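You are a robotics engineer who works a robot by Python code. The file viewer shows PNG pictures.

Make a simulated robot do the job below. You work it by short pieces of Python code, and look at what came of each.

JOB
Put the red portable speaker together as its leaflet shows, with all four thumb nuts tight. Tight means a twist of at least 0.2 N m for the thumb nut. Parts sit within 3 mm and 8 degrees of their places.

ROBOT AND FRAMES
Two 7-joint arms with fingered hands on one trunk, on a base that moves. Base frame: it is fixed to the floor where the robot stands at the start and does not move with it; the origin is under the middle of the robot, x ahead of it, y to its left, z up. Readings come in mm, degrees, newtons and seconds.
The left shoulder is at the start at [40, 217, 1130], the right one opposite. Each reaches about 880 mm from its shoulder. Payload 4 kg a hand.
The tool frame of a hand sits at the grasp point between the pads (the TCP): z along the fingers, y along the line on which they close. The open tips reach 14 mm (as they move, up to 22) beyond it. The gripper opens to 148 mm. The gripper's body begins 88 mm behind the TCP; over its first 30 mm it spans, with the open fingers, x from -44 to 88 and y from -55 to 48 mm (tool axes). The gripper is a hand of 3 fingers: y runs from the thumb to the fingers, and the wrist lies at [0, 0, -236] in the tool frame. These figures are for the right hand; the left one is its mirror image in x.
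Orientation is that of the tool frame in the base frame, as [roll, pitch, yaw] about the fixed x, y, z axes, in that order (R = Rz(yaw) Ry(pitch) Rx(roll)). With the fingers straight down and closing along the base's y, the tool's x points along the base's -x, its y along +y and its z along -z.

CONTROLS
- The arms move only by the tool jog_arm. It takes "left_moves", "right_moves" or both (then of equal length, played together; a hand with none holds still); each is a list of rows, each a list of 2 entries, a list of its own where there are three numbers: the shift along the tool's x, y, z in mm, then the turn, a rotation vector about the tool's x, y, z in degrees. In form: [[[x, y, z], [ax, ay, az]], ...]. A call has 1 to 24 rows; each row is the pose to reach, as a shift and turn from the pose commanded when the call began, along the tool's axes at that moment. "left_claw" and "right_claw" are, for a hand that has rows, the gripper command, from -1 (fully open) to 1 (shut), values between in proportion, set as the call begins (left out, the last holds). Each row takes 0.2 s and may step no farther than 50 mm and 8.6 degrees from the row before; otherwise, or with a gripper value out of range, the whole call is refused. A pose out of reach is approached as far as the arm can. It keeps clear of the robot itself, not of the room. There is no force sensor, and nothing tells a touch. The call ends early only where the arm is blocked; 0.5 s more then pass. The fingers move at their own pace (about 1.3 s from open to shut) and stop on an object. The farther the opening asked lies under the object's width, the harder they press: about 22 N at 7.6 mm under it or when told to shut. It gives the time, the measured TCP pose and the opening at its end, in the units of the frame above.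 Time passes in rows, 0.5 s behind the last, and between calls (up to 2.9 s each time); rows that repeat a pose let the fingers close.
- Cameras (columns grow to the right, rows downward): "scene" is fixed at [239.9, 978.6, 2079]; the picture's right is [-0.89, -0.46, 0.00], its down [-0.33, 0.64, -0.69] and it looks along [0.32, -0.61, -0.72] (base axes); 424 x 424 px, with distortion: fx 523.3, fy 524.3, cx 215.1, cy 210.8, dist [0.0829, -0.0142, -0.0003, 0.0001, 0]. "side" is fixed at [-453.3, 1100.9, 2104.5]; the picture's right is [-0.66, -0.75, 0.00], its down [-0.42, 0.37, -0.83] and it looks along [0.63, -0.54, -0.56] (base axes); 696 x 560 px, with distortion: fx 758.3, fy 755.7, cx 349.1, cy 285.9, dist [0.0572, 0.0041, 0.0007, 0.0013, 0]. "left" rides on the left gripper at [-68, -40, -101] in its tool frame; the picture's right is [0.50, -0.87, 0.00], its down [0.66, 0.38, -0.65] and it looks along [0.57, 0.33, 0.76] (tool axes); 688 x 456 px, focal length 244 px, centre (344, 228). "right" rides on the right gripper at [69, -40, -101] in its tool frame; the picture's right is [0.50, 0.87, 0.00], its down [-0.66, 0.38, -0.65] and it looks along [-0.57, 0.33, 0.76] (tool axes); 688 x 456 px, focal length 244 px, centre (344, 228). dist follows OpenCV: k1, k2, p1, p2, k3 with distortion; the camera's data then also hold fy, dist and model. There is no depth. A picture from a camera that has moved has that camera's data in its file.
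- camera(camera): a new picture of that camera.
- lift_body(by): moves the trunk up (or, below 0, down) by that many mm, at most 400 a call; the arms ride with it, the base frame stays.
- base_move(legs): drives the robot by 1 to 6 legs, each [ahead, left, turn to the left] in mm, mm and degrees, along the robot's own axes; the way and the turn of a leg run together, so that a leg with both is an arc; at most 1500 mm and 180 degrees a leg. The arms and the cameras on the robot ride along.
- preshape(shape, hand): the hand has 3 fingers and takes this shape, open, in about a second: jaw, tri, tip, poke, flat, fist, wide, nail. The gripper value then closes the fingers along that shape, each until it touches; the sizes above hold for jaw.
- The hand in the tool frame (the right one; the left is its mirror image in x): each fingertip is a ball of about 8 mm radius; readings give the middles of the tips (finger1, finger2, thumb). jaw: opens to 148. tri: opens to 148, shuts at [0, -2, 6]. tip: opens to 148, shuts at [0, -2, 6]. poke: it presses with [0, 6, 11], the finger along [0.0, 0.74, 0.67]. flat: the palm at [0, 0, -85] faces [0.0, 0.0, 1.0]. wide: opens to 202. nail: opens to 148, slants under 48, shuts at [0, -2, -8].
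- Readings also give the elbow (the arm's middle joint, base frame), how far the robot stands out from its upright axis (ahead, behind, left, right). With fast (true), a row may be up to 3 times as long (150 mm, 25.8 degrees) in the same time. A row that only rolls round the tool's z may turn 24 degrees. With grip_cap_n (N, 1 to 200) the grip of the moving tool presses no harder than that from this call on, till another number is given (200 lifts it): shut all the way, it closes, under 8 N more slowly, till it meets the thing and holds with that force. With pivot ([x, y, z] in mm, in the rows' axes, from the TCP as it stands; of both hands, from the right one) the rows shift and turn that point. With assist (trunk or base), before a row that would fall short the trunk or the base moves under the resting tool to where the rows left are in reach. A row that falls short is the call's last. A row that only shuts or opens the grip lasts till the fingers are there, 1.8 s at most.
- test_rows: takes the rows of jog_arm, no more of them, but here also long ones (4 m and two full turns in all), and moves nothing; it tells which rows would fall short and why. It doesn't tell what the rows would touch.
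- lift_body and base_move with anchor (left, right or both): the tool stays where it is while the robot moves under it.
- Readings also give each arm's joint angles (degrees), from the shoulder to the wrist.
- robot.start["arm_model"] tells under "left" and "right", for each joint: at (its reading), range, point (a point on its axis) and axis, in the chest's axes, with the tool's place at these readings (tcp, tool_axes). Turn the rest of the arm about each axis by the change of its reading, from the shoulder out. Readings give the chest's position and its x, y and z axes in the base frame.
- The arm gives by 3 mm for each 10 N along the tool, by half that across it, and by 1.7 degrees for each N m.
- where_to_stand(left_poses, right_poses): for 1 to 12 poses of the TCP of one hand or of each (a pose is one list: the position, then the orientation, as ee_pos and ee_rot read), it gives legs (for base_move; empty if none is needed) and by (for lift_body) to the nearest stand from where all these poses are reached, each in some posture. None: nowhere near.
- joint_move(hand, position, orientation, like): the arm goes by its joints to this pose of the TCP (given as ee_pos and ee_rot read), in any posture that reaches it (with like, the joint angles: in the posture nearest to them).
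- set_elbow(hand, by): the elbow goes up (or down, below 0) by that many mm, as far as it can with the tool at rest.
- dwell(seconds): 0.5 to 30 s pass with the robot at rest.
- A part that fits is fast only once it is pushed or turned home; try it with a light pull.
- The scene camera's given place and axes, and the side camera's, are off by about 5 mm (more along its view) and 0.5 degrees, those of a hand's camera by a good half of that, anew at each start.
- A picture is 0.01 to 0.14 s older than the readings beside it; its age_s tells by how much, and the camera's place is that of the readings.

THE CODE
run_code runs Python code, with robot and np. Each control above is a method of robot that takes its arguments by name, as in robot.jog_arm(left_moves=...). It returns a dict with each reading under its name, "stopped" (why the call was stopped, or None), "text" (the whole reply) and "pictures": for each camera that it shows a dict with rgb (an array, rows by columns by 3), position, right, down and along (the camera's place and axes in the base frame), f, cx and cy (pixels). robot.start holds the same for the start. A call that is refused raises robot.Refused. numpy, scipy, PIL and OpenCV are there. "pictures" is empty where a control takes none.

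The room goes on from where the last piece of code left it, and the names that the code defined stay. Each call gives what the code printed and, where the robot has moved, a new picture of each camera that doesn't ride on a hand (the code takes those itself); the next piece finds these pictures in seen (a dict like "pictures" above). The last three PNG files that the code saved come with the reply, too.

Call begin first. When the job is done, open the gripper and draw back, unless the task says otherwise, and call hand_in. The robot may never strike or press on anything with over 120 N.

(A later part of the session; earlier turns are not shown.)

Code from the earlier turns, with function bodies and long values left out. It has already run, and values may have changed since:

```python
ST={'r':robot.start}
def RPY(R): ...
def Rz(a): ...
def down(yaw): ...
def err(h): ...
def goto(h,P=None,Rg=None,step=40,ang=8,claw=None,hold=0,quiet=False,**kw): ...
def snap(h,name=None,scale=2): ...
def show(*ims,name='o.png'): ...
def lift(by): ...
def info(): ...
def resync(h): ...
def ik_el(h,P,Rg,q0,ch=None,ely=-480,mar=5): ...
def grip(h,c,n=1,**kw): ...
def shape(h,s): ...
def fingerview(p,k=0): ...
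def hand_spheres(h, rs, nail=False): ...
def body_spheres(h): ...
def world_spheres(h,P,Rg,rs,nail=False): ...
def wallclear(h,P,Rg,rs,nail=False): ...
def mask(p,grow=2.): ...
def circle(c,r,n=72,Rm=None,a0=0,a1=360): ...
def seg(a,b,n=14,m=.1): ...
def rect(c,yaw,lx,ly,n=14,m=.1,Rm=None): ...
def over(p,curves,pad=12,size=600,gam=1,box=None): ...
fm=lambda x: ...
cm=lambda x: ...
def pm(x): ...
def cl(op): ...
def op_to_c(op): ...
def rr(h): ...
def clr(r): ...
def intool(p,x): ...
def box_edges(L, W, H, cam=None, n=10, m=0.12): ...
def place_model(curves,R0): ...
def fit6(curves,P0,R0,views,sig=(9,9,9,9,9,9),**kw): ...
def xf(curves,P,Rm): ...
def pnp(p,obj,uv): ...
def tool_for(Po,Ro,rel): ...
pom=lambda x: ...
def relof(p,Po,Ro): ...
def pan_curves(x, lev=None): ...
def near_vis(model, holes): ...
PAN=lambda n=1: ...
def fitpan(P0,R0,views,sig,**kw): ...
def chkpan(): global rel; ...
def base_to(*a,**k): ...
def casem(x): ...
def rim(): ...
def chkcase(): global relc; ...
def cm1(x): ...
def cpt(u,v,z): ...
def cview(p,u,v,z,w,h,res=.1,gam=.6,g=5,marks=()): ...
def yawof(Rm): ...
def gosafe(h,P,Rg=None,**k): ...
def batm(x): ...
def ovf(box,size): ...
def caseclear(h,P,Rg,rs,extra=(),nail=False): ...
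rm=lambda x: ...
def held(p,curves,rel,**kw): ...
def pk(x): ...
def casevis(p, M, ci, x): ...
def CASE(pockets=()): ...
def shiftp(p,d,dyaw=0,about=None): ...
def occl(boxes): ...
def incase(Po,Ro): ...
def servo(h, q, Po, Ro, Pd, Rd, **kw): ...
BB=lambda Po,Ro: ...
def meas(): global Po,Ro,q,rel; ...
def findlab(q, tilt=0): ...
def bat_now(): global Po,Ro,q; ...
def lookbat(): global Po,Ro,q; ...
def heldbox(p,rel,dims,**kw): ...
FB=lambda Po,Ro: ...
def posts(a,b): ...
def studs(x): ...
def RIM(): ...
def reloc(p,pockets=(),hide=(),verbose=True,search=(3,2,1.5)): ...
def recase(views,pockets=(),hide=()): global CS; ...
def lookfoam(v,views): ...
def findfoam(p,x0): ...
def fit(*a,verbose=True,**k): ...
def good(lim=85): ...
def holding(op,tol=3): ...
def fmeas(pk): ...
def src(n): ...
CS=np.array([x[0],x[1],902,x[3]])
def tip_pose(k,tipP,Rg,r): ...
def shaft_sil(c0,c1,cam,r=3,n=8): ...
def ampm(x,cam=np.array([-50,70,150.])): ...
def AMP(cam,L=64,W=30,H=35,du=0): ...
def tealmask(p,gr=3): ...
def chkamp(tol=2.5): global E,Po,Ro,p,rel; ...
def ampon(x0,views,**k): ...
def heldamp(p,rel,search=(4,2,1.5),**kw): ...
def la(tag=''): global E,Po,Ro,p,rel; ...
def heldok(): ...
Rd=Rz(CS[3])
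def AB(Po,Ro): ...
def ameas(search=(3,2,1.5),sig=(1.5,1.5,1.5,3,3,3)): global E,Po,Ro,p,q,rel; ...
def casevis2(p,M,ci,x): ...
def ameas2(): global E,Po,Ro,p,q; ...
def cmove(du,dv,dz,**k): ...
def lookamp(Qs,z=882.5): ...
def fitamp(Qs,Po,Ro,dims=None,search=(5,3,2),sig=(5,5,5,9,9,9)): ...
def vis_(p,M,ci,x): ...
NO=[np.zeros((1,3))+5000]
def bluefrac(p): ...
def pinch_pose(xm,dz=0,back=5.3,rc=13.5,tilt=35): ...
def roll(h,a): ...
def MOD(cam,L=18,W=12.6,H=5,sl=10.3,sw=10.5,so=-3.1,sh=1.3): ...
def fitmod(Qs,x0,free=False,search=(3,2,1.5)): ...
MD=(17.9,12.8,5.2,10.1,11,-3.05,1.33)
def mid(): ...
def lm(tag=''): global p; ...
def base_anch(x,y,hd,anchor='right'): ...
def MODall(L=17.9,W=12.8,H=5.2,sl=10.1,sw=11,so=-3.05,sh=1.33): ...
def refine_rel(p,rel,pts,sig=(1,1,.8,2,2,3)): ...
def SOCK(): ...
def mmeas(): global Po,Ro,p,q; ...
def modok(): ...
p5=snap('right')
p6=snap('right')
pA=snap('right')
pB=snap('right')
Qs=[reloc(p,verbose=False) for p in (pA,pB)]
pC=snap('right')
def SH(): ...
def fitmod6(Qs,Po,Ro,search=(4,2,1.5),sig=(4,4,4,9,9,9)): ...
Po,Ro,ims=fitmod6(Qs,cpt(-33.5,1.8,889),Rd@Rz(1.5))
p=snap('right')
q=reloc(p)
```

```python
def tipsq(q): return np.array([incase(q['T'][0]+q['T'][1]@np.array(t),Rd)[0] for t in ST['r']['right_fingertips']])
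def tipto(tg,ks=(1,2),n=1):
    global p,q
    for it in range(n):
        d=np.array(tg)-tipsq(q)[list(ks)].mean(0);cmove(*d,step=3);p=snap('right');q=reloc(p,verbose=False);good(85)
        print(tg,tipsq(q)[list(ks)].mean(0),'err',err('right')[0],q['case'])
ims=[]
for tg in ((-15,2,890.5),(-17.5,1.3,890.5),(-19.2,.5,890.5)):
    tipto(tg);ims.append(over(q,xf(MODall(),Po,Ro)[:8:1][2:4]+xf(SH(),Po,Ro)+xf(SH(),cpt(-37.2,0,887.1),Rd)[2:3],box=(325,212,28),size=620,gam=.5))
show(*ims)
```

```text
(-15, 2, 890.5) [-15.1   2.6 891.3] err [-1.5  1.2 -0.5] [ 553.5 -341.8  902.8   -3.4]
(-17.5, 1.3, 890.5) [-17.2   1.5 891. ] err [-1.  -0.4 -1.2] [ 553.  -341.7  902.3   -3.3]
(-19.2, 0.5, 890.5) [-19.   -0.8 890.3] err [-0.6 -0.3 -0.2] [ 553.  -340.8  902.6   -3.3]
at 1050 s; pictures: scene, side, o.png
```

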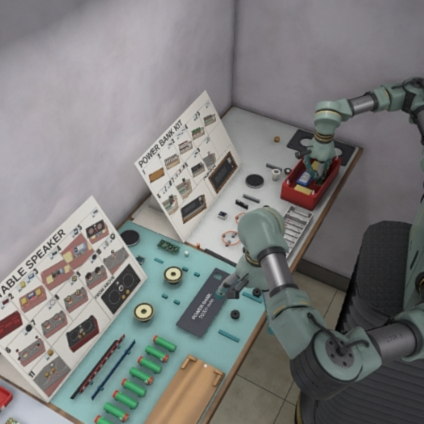

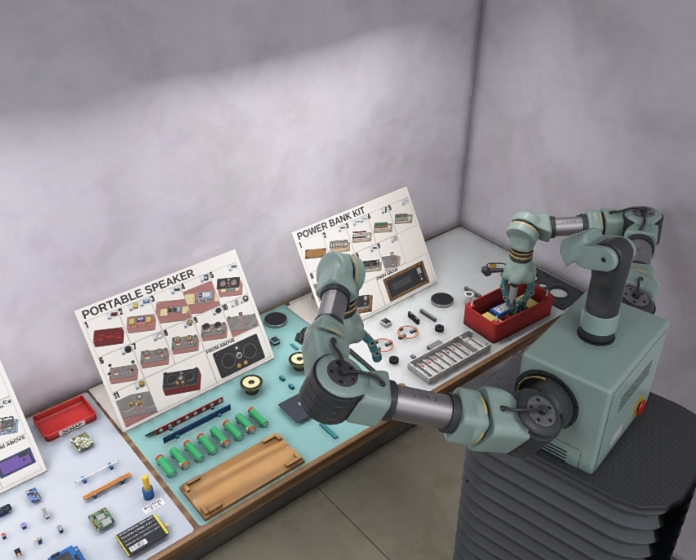

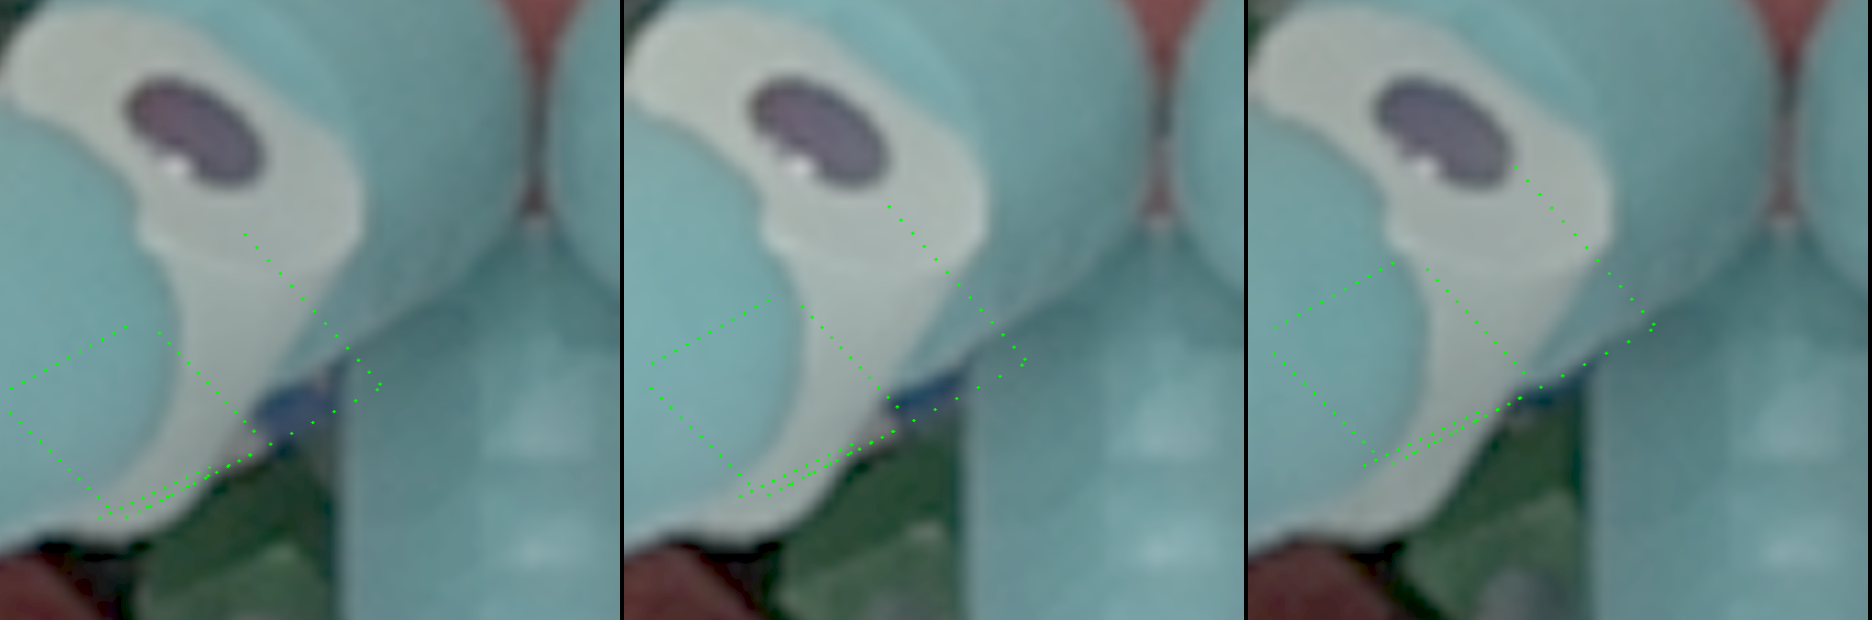

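```python
def lookmod(back=(7,0,1)):
    global Po,Ro,Qs
    cmove(*back);cmove(0,0,45,step=15,claw=clr(50))
    Qs=[]
    for P,y in ((cpt(-25,0,945),205),(cpt(-32,0,940),147),(cpt(-25,0,945),95)):
        gosafe('right',P,down(y));Qs.append(reloc(snap('right'),verbose=False))
    show(*[cview(q,-37,0,888,36,36,res=.06,gam=.55) for q in Qs],name='b.png')
lookmod()
Po,Ro,ims=fitmod6(Qs,cpt(-35.5,.8,889.5),Rd,search=(5,3,2,1.5));show(*ims)
```

```text
fit [517.64, -339.06, 890.3, 3.06, -8.03, 6.81] n [54, 68, 66] med 0.23 in 94%
MOD [-35.7   0.3 890.3] [ 3.1 -8.   6.7]
at 1056 s; pictures: scene, side, b.png, o.png
```

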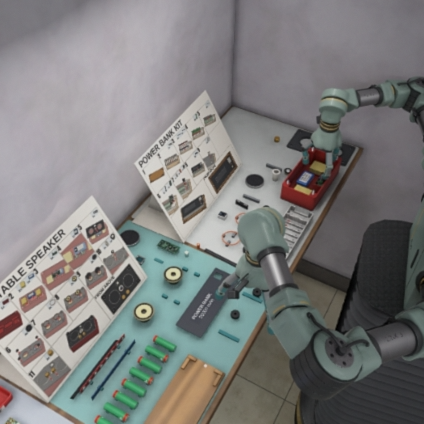

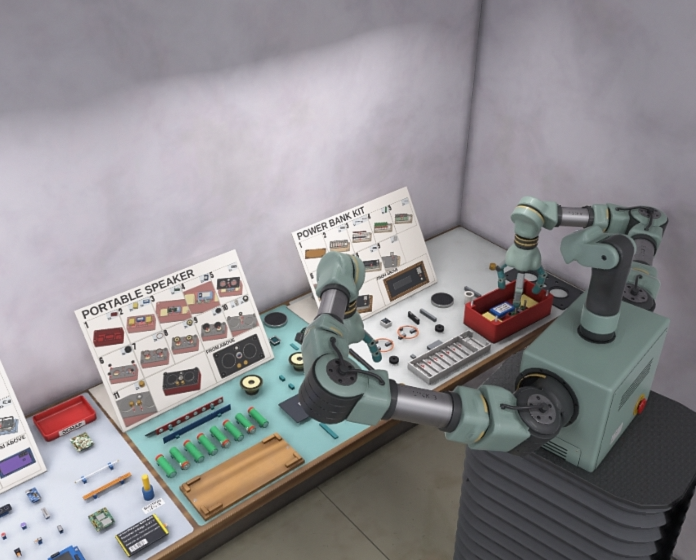

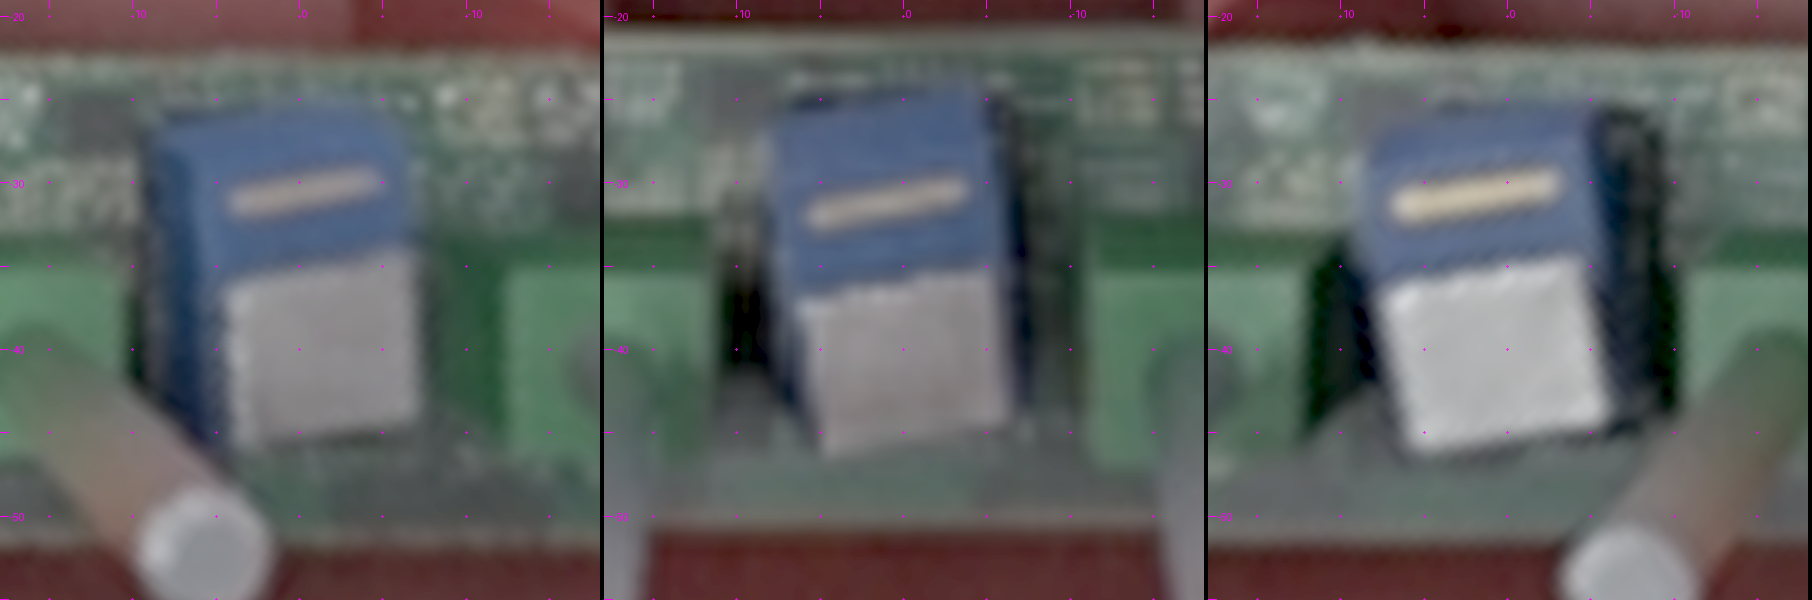

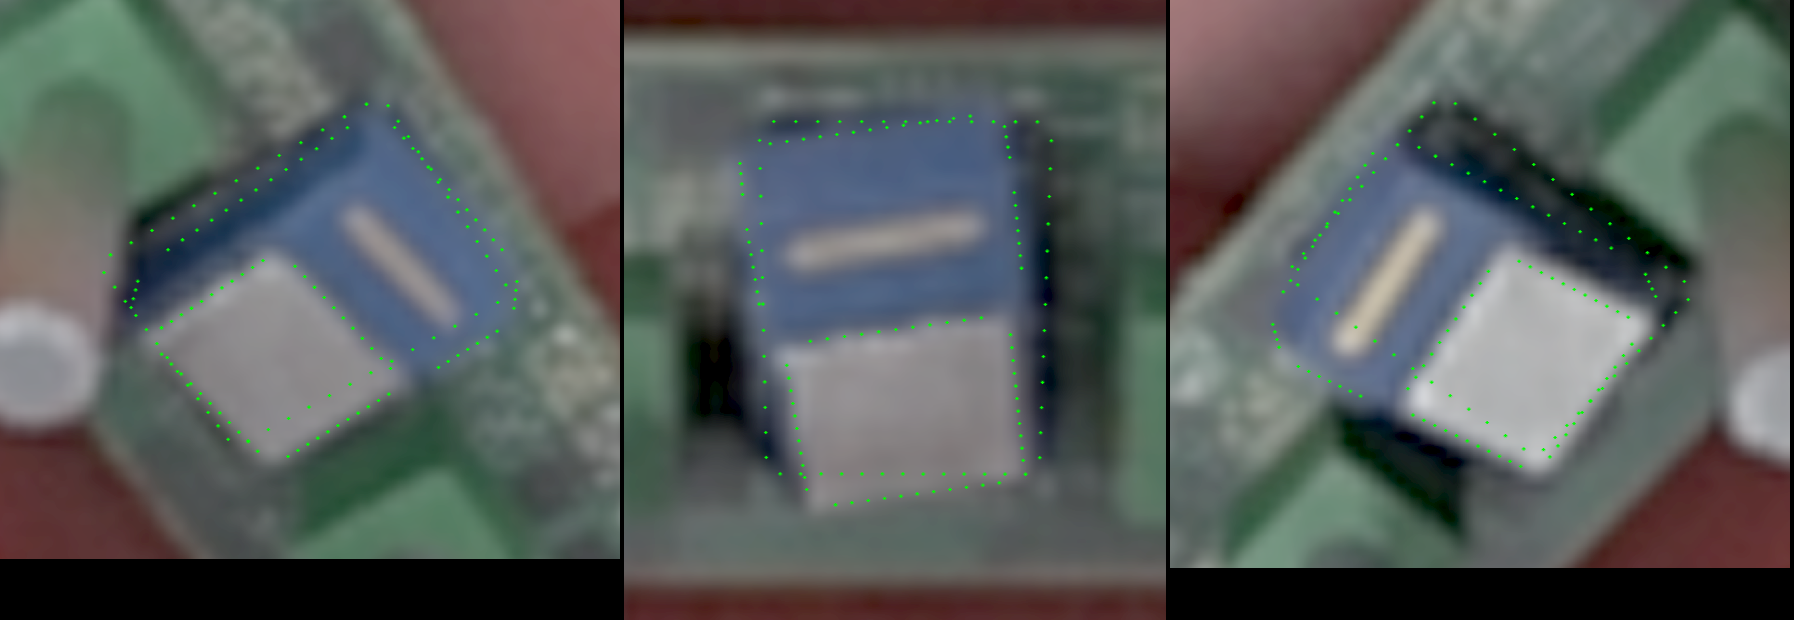

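```python
Rg=Rd@down(90);P=tip_pose(2,cpt(-13,-2,890.5),Rg,42);print(caseclear('right',P,Rg,42),caseclear('right',P+Rd@[-9,0,0],Rg,42))
goto('right',P+[0,0,45],Rg,claw=clr(42));grip('right',clr(42),2)
goto('right',P,step=10);p=snap('right');q=reloc(p);print(tipsq(q))
def mview():
    global Po,Ro
    Po,Ro,im=fitmod6([q],Po,Ro,search=(3,2,1.5),sig=(2,2,1,4,4,5));return im[0]
ims=[mview()]
for tg in ((-17.5,-2,890.5),(-19.3,-2.4,890.5)):
    tipto(tg,(2,));ims.append(mview())
show(*ims)
```

```text
{'wall_u': 8.0, 'wall_v': 60.4, 'ped': 13.8, 'post': 43.6, 'stud': 50.0, 'floor': 36.5, 'bat': 22.2, 'foam': 44.2} {'wall_u': 17.0, 'wall_v': 63.8, 'ped': 13.7, 'post': 47.7, 'stud': 55.8, 'floor': 36.5, 'bat': 27.3, 'foam': 44.2}
fit [553.52, -341.21, 902.68, -3.39] n [88] med 0.09 in 100%
[[-75.5 -37.4 890.3]
 [-76.1  34.9 891.2]
 [-12.9  -1.7 888.3]]
fit [517.33, -339.54, 890.45, 2.4, 0.76, -0.16] n [45] med 0.17 in 96%
MOD [-36.   -0.2 890.5] [ 5.5 -7.4  6.2]
(-17.5, -2, 890.5) [-17.4  -1.8 890.3] err [-0.6  1.4 -1.4] [ 553.3 -341.5  903.    -3.5]
fit [517.3, -339.59, 890.59, 0.94, 0.26, 0.36] n [46] med 0.15 in 91%
MOD [-36.   -0.2 890.6] [ 6.5 -7.2  6.4]
(-19.3, -2.4, 890.5) [-18.4  -2.3 891. ] err [ 1.7  1.  -0. ] [ 554.3 -340.8  902.5   -3.4]
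fit [517.19, -339.6, 890.56, 0.17, 1.67, -0.06] n [37] med 0.10 in 100%
MOD [-36.1  -0.2 890.6] [ 6.8 -5.5  6.3]
at 1061 s; pictures: scene, side, o.png
```

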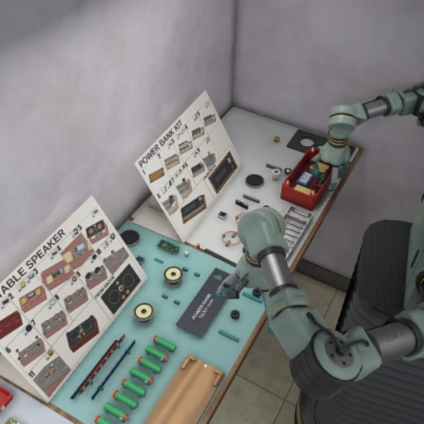

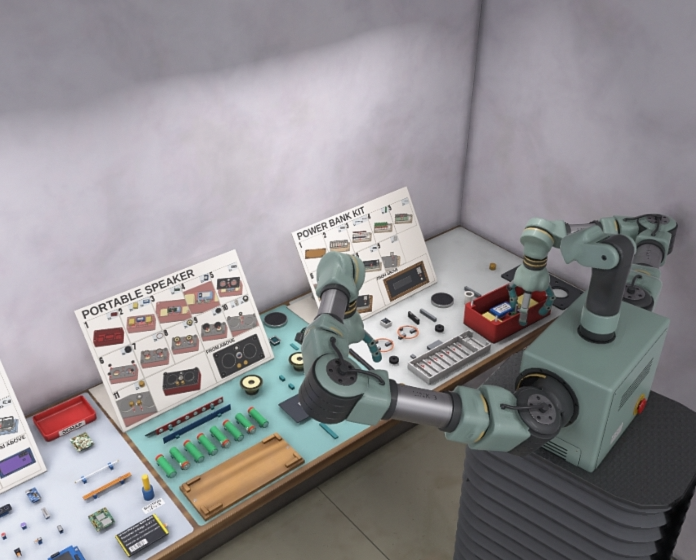

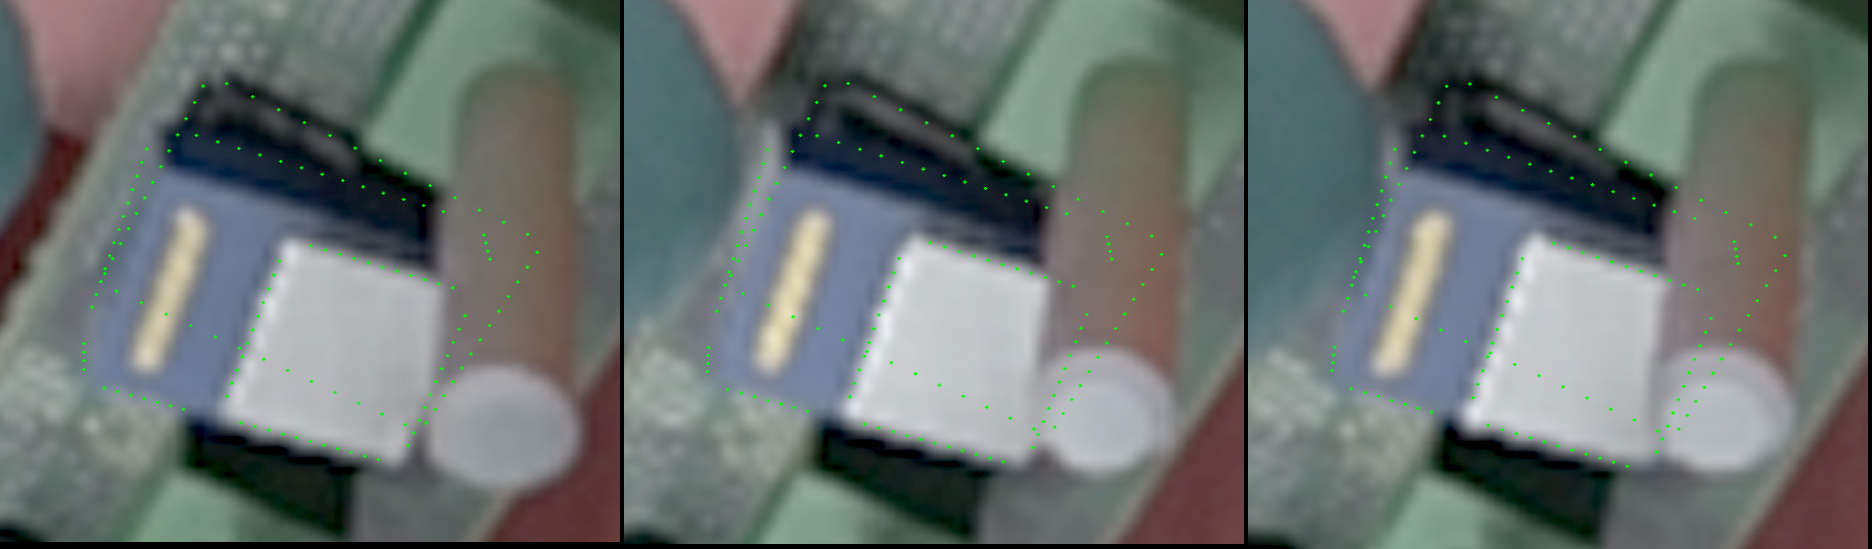

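```python
ims=[]
for d in ((-1,-.6,0),(-1,-.6,0)):
    cmove(*d);p=snap('right');q=reloc(p,verbose=False);print(tipsq(q)[2],err('right')[0],q['case']);ims.append(mview())
show(*ims)
```

```text
[-20.6  -3.2 890.5] [ 0.3 -0.1 -1.8] [ 553.6 -341.4  902.8   -3.4]
fit [516.45, -340.58, 890.28, -2.12, 0.18, -3.24] n [26] med 0.28 in 96%
MOD [-36.8  -1.3 890.3] [ 4.6 -5.3  3.3]
[-21.6  -3.7 890.9] [-0.7 -0.4 -1. ] [ 553.4 -341.6  902.6   -3.4]
fit [516.2, -340.59, 890.23, -0.86, -1.02, -1.42] n [29] med 0.24 in 90%
MOD [-37.   -1.3 890.2] [ 3.8 -6.3  2. ]
at 1062 s; pictures: scene, side, o.png
```

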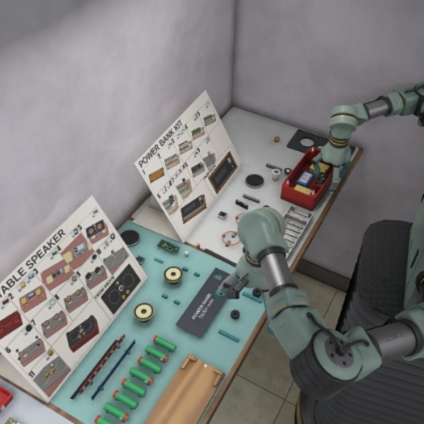

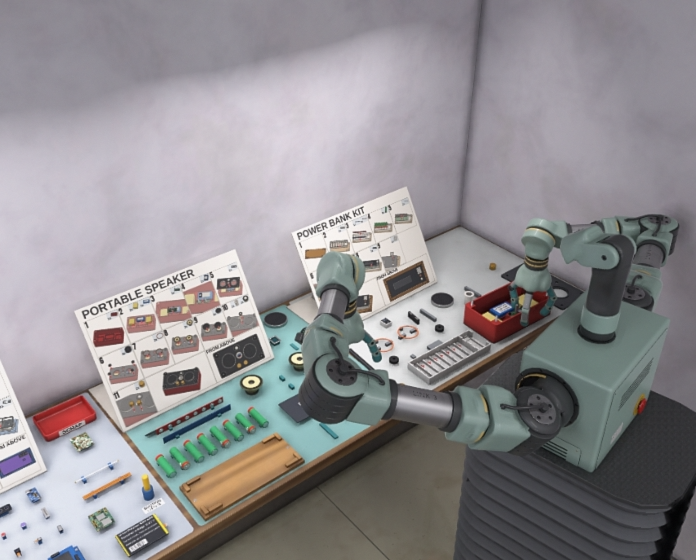

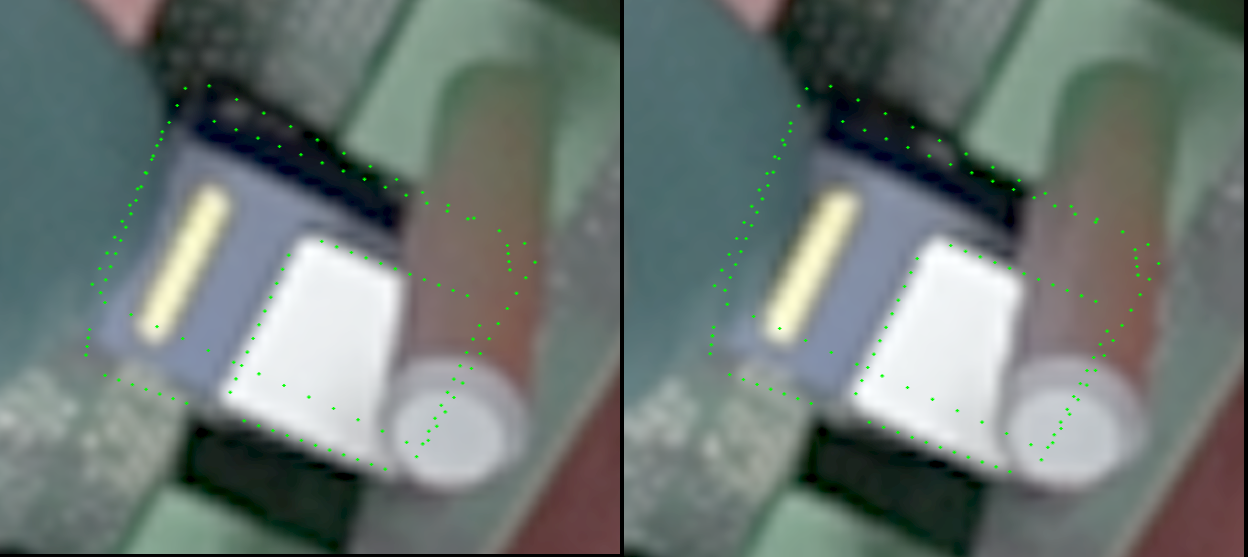

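```python
cmove(4,0,-.5);p=snap('right');q=reloc(p,verbose=False);im0=mview()
lookmod((4,0,1))
Po,Ro,ims=fitmod6(Qs,cpt(-37,0,889),Rd,search=(5,3,2,1.5));show(*ims)
```

```text
fit [515.94, -340.49, 889.98, -0.28, 5.18, 1.27] n [45] med 0.23 in 87%
MOD [-37.3  -1.2 890. ] [ 3.4 -1.1  3.2]
fit [515.11, -339.46, 886.91, -0.45, 28.04, 0.26] n [64, 67, 63] med 0.32 in 91%
MOD [-38.2  -0.2 886.9] [-2.2 28.  -0.2]
at 1072 s; pictures: scene, side, b.png, o.png
```

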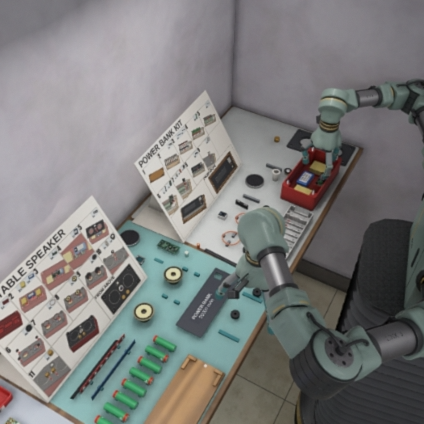

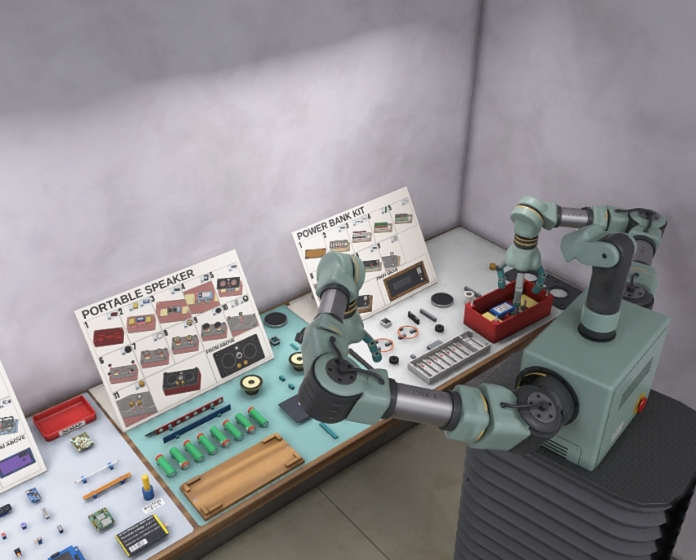

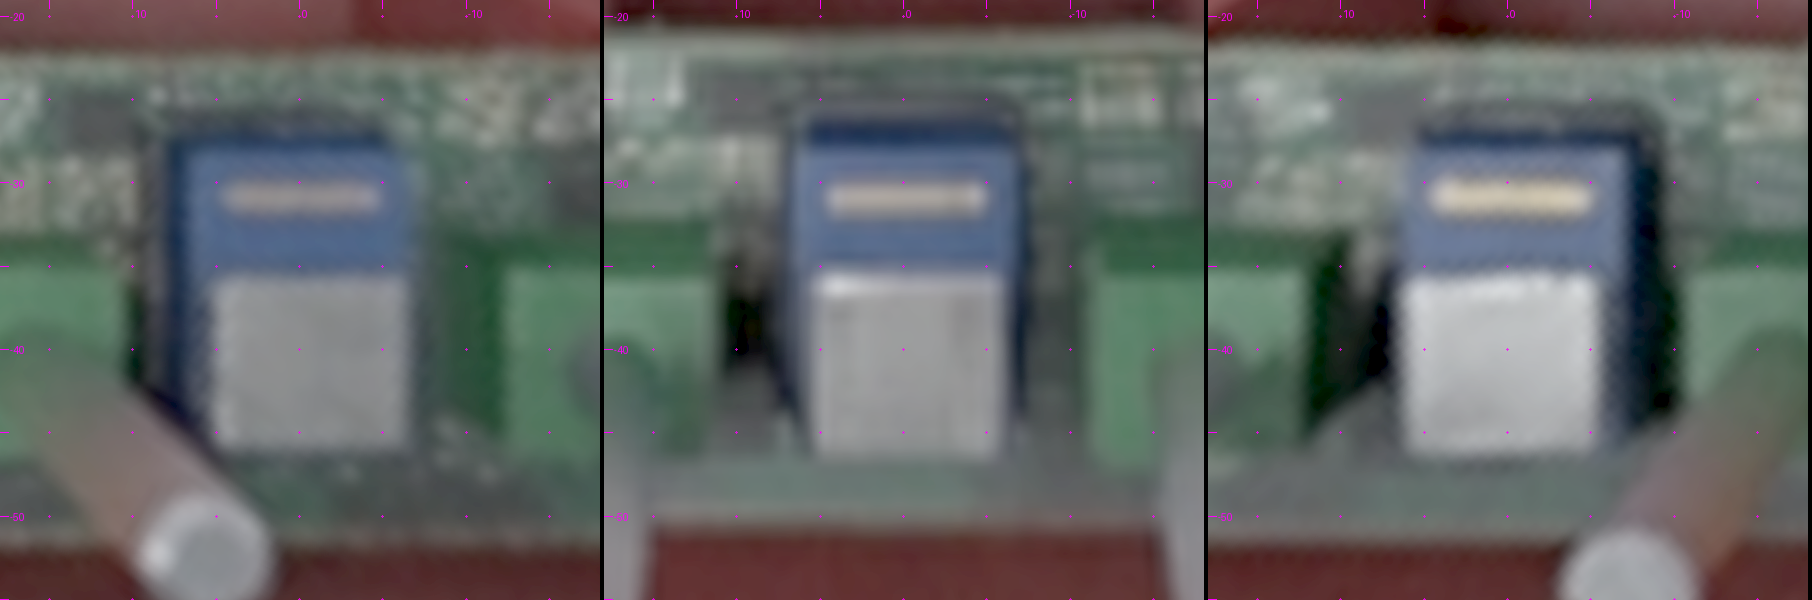

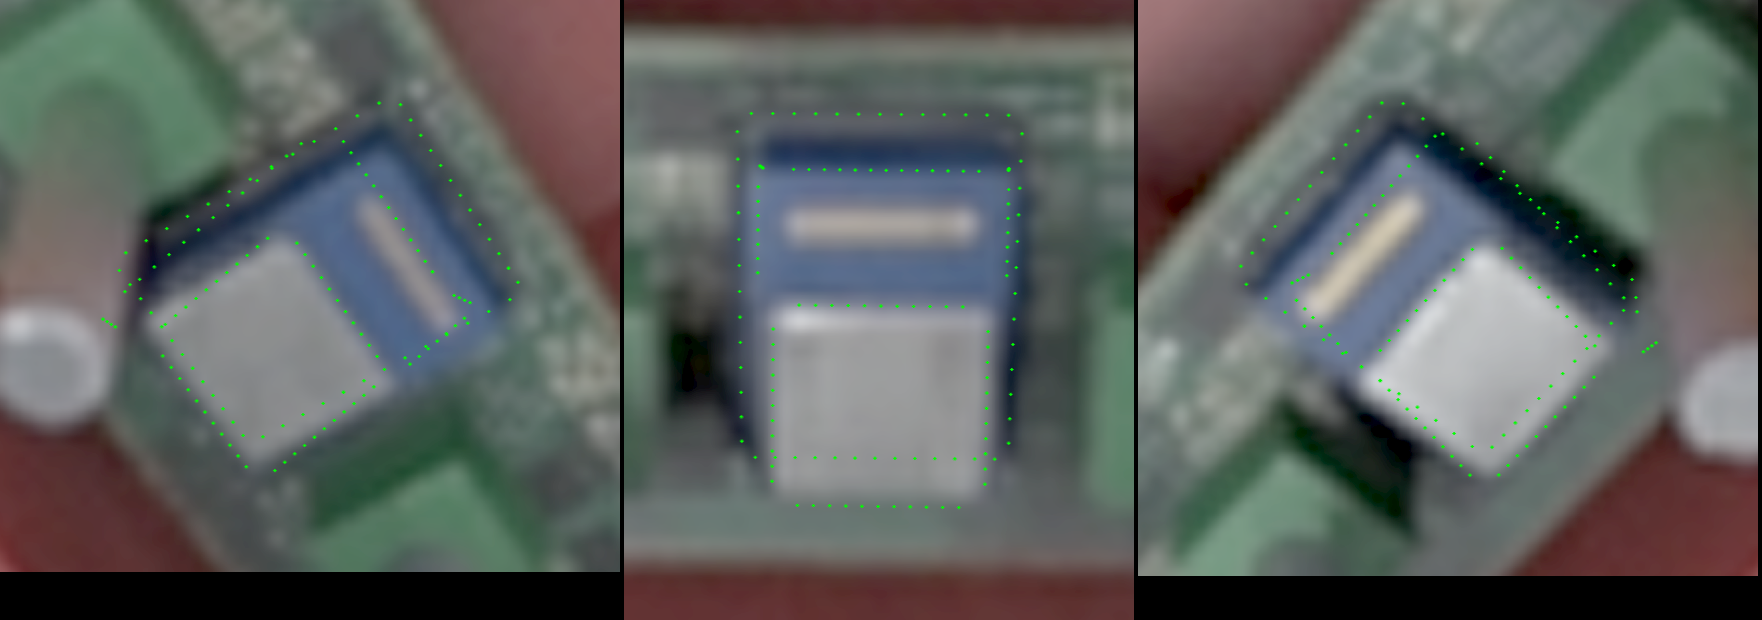

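```python
def fitmodtop(Qs,z0=888):
    cur=SH()+rect([6.2,0,.1],0,1.7,9.6,8,.15)[1::2]
    Po,Ro=fit6(cur,cpt(-37,0,z0),Rd,Qs,search=(2,1.5,1),sig=(3,3,3,9,9,9),thr=6);print('MOD',*incase(Po,Ro))
    return Po,Ro,[over(q,xf(cur,Po,Ro),size=620,gam=.55,pad=10) for q in Qs]
Po,Ro,ims=fitmodtop(Qs);show(*ims)
_=fitamp(Qs,cpt(-39.4,0,881.9),Rd,search=(2,1.5))
```

```text
fit [516.07, -339.39, 887.84, 0.12, 3.58, 0.32] n [56, 56, 56] med 0.16 in 100%
MOD [-37.2  -0.1 887.8] [-0.1  3.6  0.4]
fit [514.03, -339.25, 881.82, -0.16, 0.62, 0.06] n [181, 176, 180] med 0.19 in 95%
AMP [-39.3  -0.1 881.8] [-0.2  0.6  0.1] shafts [array([-39.9,  17.1, 917.7]), array([-39.8, -16.9, 917.8])]
at 1072 s; pictures: o.png
```

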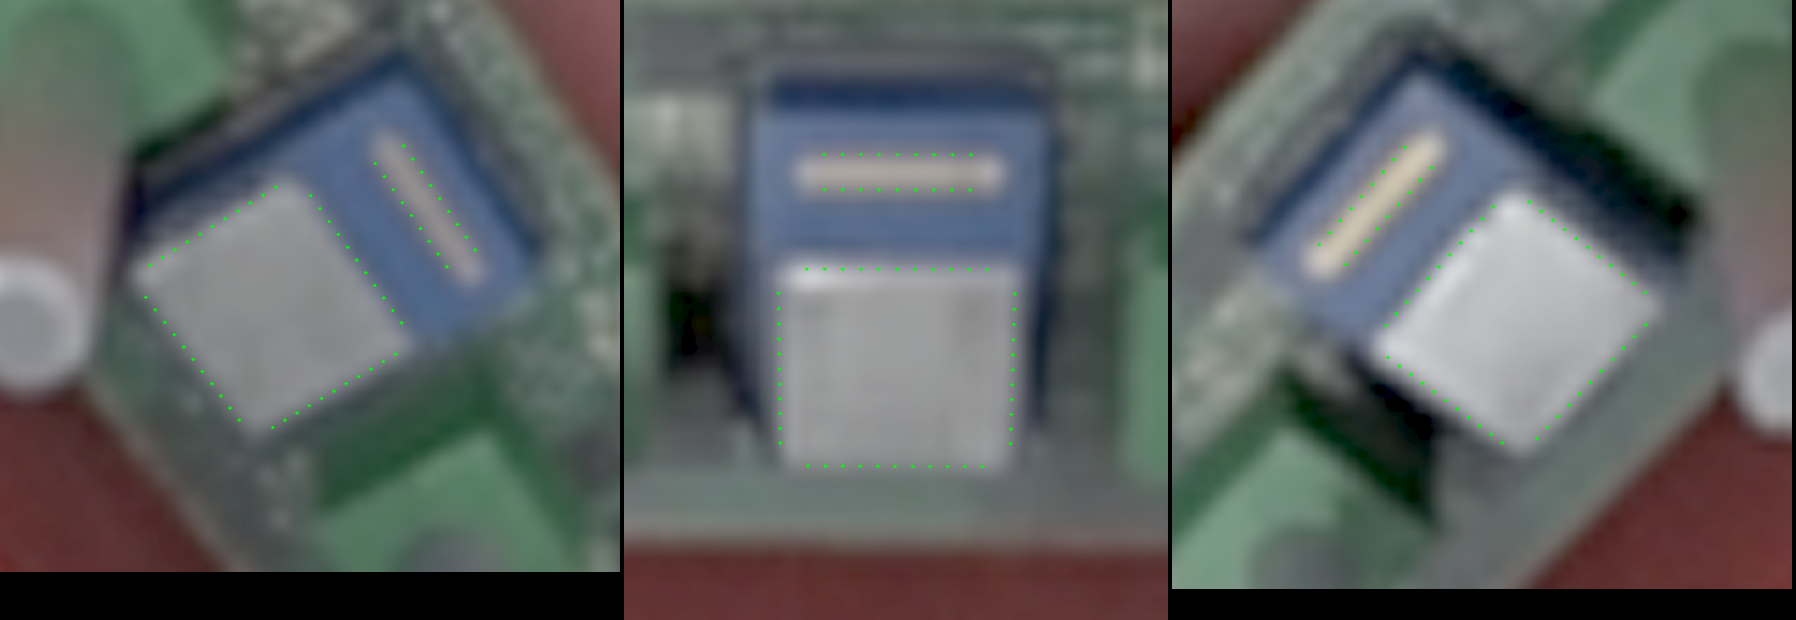

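```python
Rg=Rd@down(90);P=tip_pose(2,cpt(-38.5,0,901),Rg,42)
goto('right',P+[0,0,35],Rg,claw=clr(42));grip('right',clr(42),2)
goto('right',P+[0,0,2],step=10);p=snap('right');q=reloc(p);print(tipsq(q))
tipto((-38.5,0,899.5),(2,))
for k in range(4):
    cmove(0,0,-1.4);p=snap('right');q=reloc(p,verbose=False);print(tipsq(q)[2],err('right')[0])
    if err('right')[0][2]>2.2: break
lookmod((0,0,8))
Po,Ro,ims=fitmodtop(Qs)
```

```text
fit [553.11, -341.44, 902.32, -3.42] n [87] med 0.07 in 100%
[[-101.   -35.7  903.1]
 [-101.5   35.4  902.4]
 [ -38.    -0.3  903. ]]
(-38.5, 0, 899.5) [-38.7  -0.3 899.5] err [ 0.2 -1.7  0.5] [ 553.5 -341.5  902.4   -3.4]
[-39.5   0.4 898.1] [-0.6 -0.2  0.1]
[-39.4   0.5 897.7] [-0.5 -0.1  1.2]
[-39.    0.5 897.5] [-0.6  0.6  2.8]
fit [516.44, -339.26, 888.1, -0.76, 2.0, 0.28] n [56, 56, 56] med 0.16 in 100%
MOD [-36.9   0.1 888.1] [-0.9  1.9  0.3]
at 1087 s; pictures: scene, side, b.png
```

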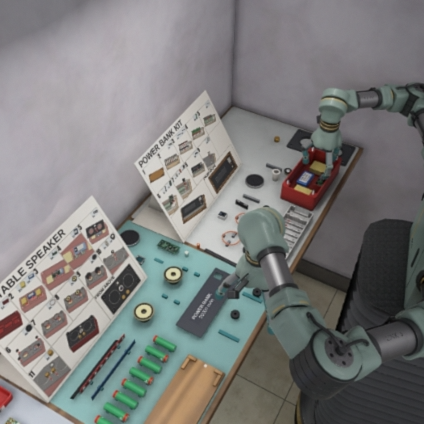

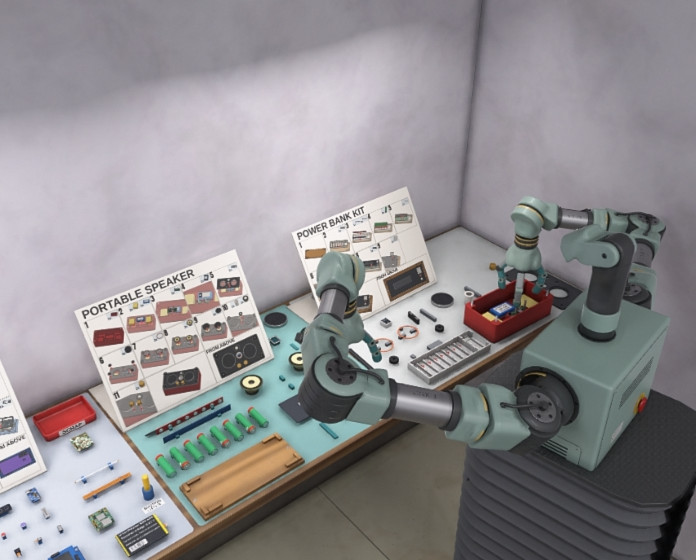

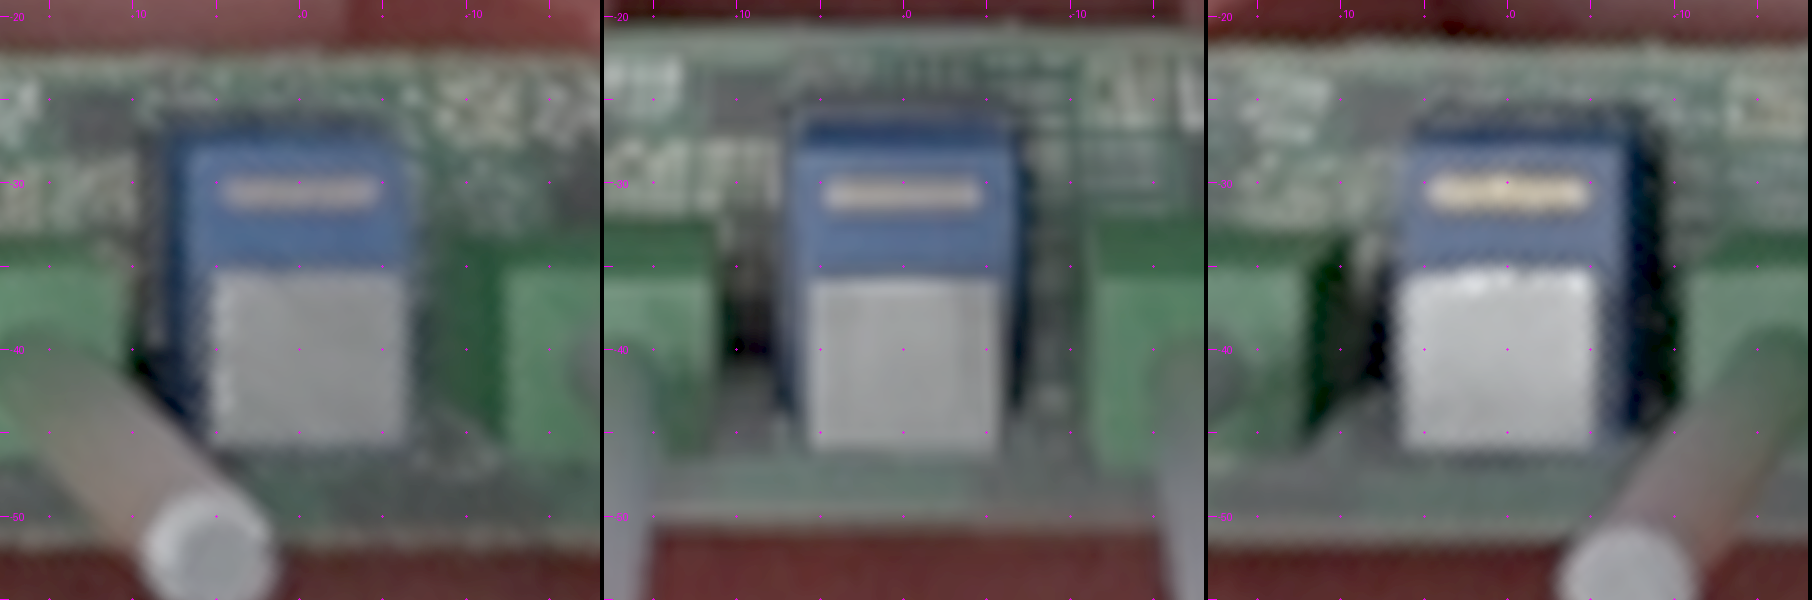

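```python
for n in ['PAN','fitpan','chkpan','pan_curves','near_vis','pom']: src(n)
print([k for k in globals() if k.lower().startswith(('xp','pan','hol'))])
goto('right',cpt(-10,-20,990))
base_to(55,27,-1,False);resync('left');resync('right');info()
```

```text
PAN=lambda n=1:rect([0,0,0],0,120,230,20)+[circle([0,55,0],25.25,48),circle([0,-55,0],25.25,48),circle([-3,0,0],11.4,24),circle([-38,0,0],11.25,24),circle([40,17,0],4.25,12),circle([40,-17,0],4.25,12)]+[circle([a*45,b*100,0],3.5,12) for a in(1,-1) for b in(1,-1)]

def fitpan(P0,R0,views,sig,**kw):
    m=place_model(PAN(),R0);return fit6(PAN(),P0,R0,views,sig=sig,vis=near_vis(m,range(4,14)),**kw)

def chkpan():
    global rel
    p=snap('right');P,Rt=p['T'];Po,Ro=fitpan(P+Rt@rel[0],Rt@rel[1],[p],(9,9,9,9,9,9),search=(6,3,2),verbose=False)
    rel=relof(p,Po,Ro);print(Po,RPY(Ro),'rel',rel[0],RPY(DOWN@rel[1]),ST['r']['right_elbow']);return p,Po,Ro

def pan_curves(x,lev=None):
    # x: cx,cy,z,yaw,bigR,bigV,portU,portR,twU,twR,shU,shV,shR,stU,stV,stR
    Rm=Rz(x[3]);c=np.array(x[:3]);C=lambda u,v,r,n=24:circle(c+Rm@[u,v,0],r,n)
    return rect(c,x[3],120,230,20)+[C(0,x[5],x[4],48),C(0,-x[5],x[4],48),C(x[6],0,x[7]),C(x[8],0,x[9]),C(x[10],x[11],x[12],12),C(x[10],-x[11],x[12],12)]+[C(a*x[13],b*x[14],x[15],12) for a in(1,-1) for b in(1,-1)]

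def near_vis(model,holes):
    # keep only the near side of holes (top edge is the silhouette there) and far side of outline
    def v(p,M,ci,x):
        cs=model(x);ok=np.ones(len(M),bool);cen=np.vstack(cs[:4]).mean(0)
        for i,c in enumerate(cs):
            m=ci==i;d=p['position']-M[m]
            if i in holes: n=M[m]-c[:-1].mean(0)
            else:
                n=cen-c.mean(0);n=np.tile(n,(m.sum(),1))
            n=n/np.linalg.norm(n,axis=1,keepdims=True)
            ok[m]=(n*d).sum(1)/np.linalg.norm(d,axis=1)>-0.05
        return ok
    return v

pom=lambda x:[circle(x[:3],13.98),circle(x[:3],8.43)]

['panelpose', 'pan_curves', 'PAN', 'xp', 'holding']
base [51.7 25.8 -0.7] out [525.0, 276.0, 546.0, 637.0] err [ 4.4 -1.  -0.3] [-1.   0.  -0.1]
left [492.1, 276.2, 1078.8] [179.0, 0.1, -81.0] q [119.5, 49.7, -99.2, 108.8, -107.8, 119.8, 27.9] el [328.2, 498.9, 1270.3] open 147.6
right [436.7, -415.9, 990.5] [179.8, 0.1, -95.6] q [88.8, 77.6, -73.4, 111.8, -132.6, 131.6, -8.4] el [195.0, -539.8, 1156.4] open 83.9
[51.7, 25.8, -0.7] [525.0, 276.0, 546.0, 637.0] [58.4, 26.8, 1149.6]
at 1092 s; pictures: scene, side
```

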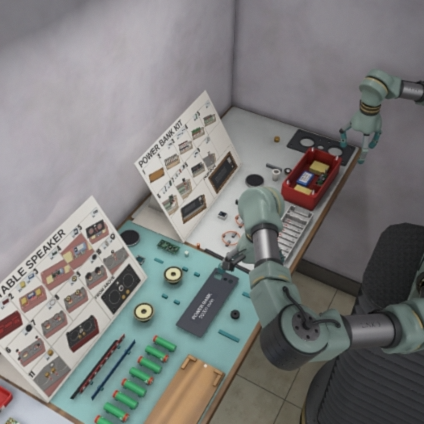

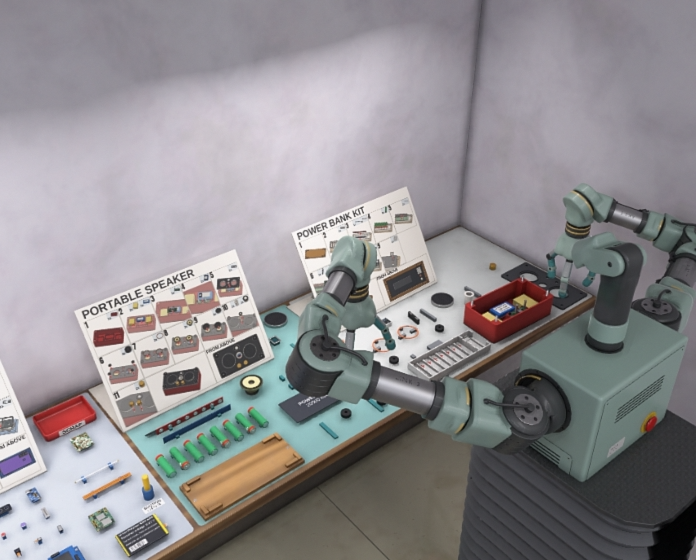

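```python
gosafe('right',[540,-440,985],down(130),seg=50);print(ST['r']['right_elbow'])
gosafe('right',[589,-505,945],down(179.4),seg=50,claw=clr(60));info()
p=snap('right');recase([p]);print(CS)
Pp,Rp=fitpan(np.array([589.5,-550.5,845.7]),Rz(-90.6),[p],(9,9,.5,.2,.2,3),search=(6,3,2));print(Pp,RPY(Rp))
Pg=Pp+Rp@[-20,0,0];Pg[2]=854;Rg=down(RPY(Rp)[2]+270)
for r_ in (47,41): print(r_,caseclear('right',Pg,Rg,r_),wallclear('right',Pg,Rg,r_))
show(over(p,xf(PAN(),Pp,Rp)+rm(CS),box=(344,228,344,228),size=1376,gam=.7))
```

```text
[270.7, -508.4, 1168.9]
left [492.2, 276.2, 1078.8] [179.0, 0.1, -81.0] q [119.6, 49.8, -99.2, 108.9, -107.8, 119.9, 28.0] el [325.7, 501.4, 1271.9] open 147.6
right [590.0, -506.0, 944.9] [179.8, 0.1, -0.6] q [95.2, 57.8, -92.6, 60.8, -126.0, 113.5, -124.5] el [306.0, -486.3, 1168.8] open 102.3
[51.7, 25.8, -0.7] [637.0, 276.0, 546.0, 588.0] [60.0, 27.4, 1149.6]
fit [552.54, -340.32, 902.76, -3.37] n [87] med 0.23 in 98%
[ 552.5 -340.3  902.    -3.4]
fit [589.7, -549.47, 845.74, -0.05, 0.08, -0.0] n [146] med 0.10 in 94%
[ 589.7 -549.5  845.7] [ -0.1  -0.1 -90.6]
47 {'wall_u': 3.3, 'wall_v': -2.6, 'ped': 99, 'post': -2.6, 'stud': 9.5, 'floor': 16.3, 'bat': 86.2, 'foam': 31.5} {'right': np.float64(32.5), 'back': np.float64(314.6), 'table': np.float64(-1.0)}
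41 {'wall_u': 4.6, 'wall_v': -0.2, 'ped': 99, 'post': -0.2, 'stud': 11.9, 'floor': 21.7, 'bat': 87.9, 'foam': 34.0} {'right': np.float64(32.5), 'back': np.float64(314.6), 'table': np.float64(-1.0)}
at 1098 s; pictures: scene, side, o.png
```

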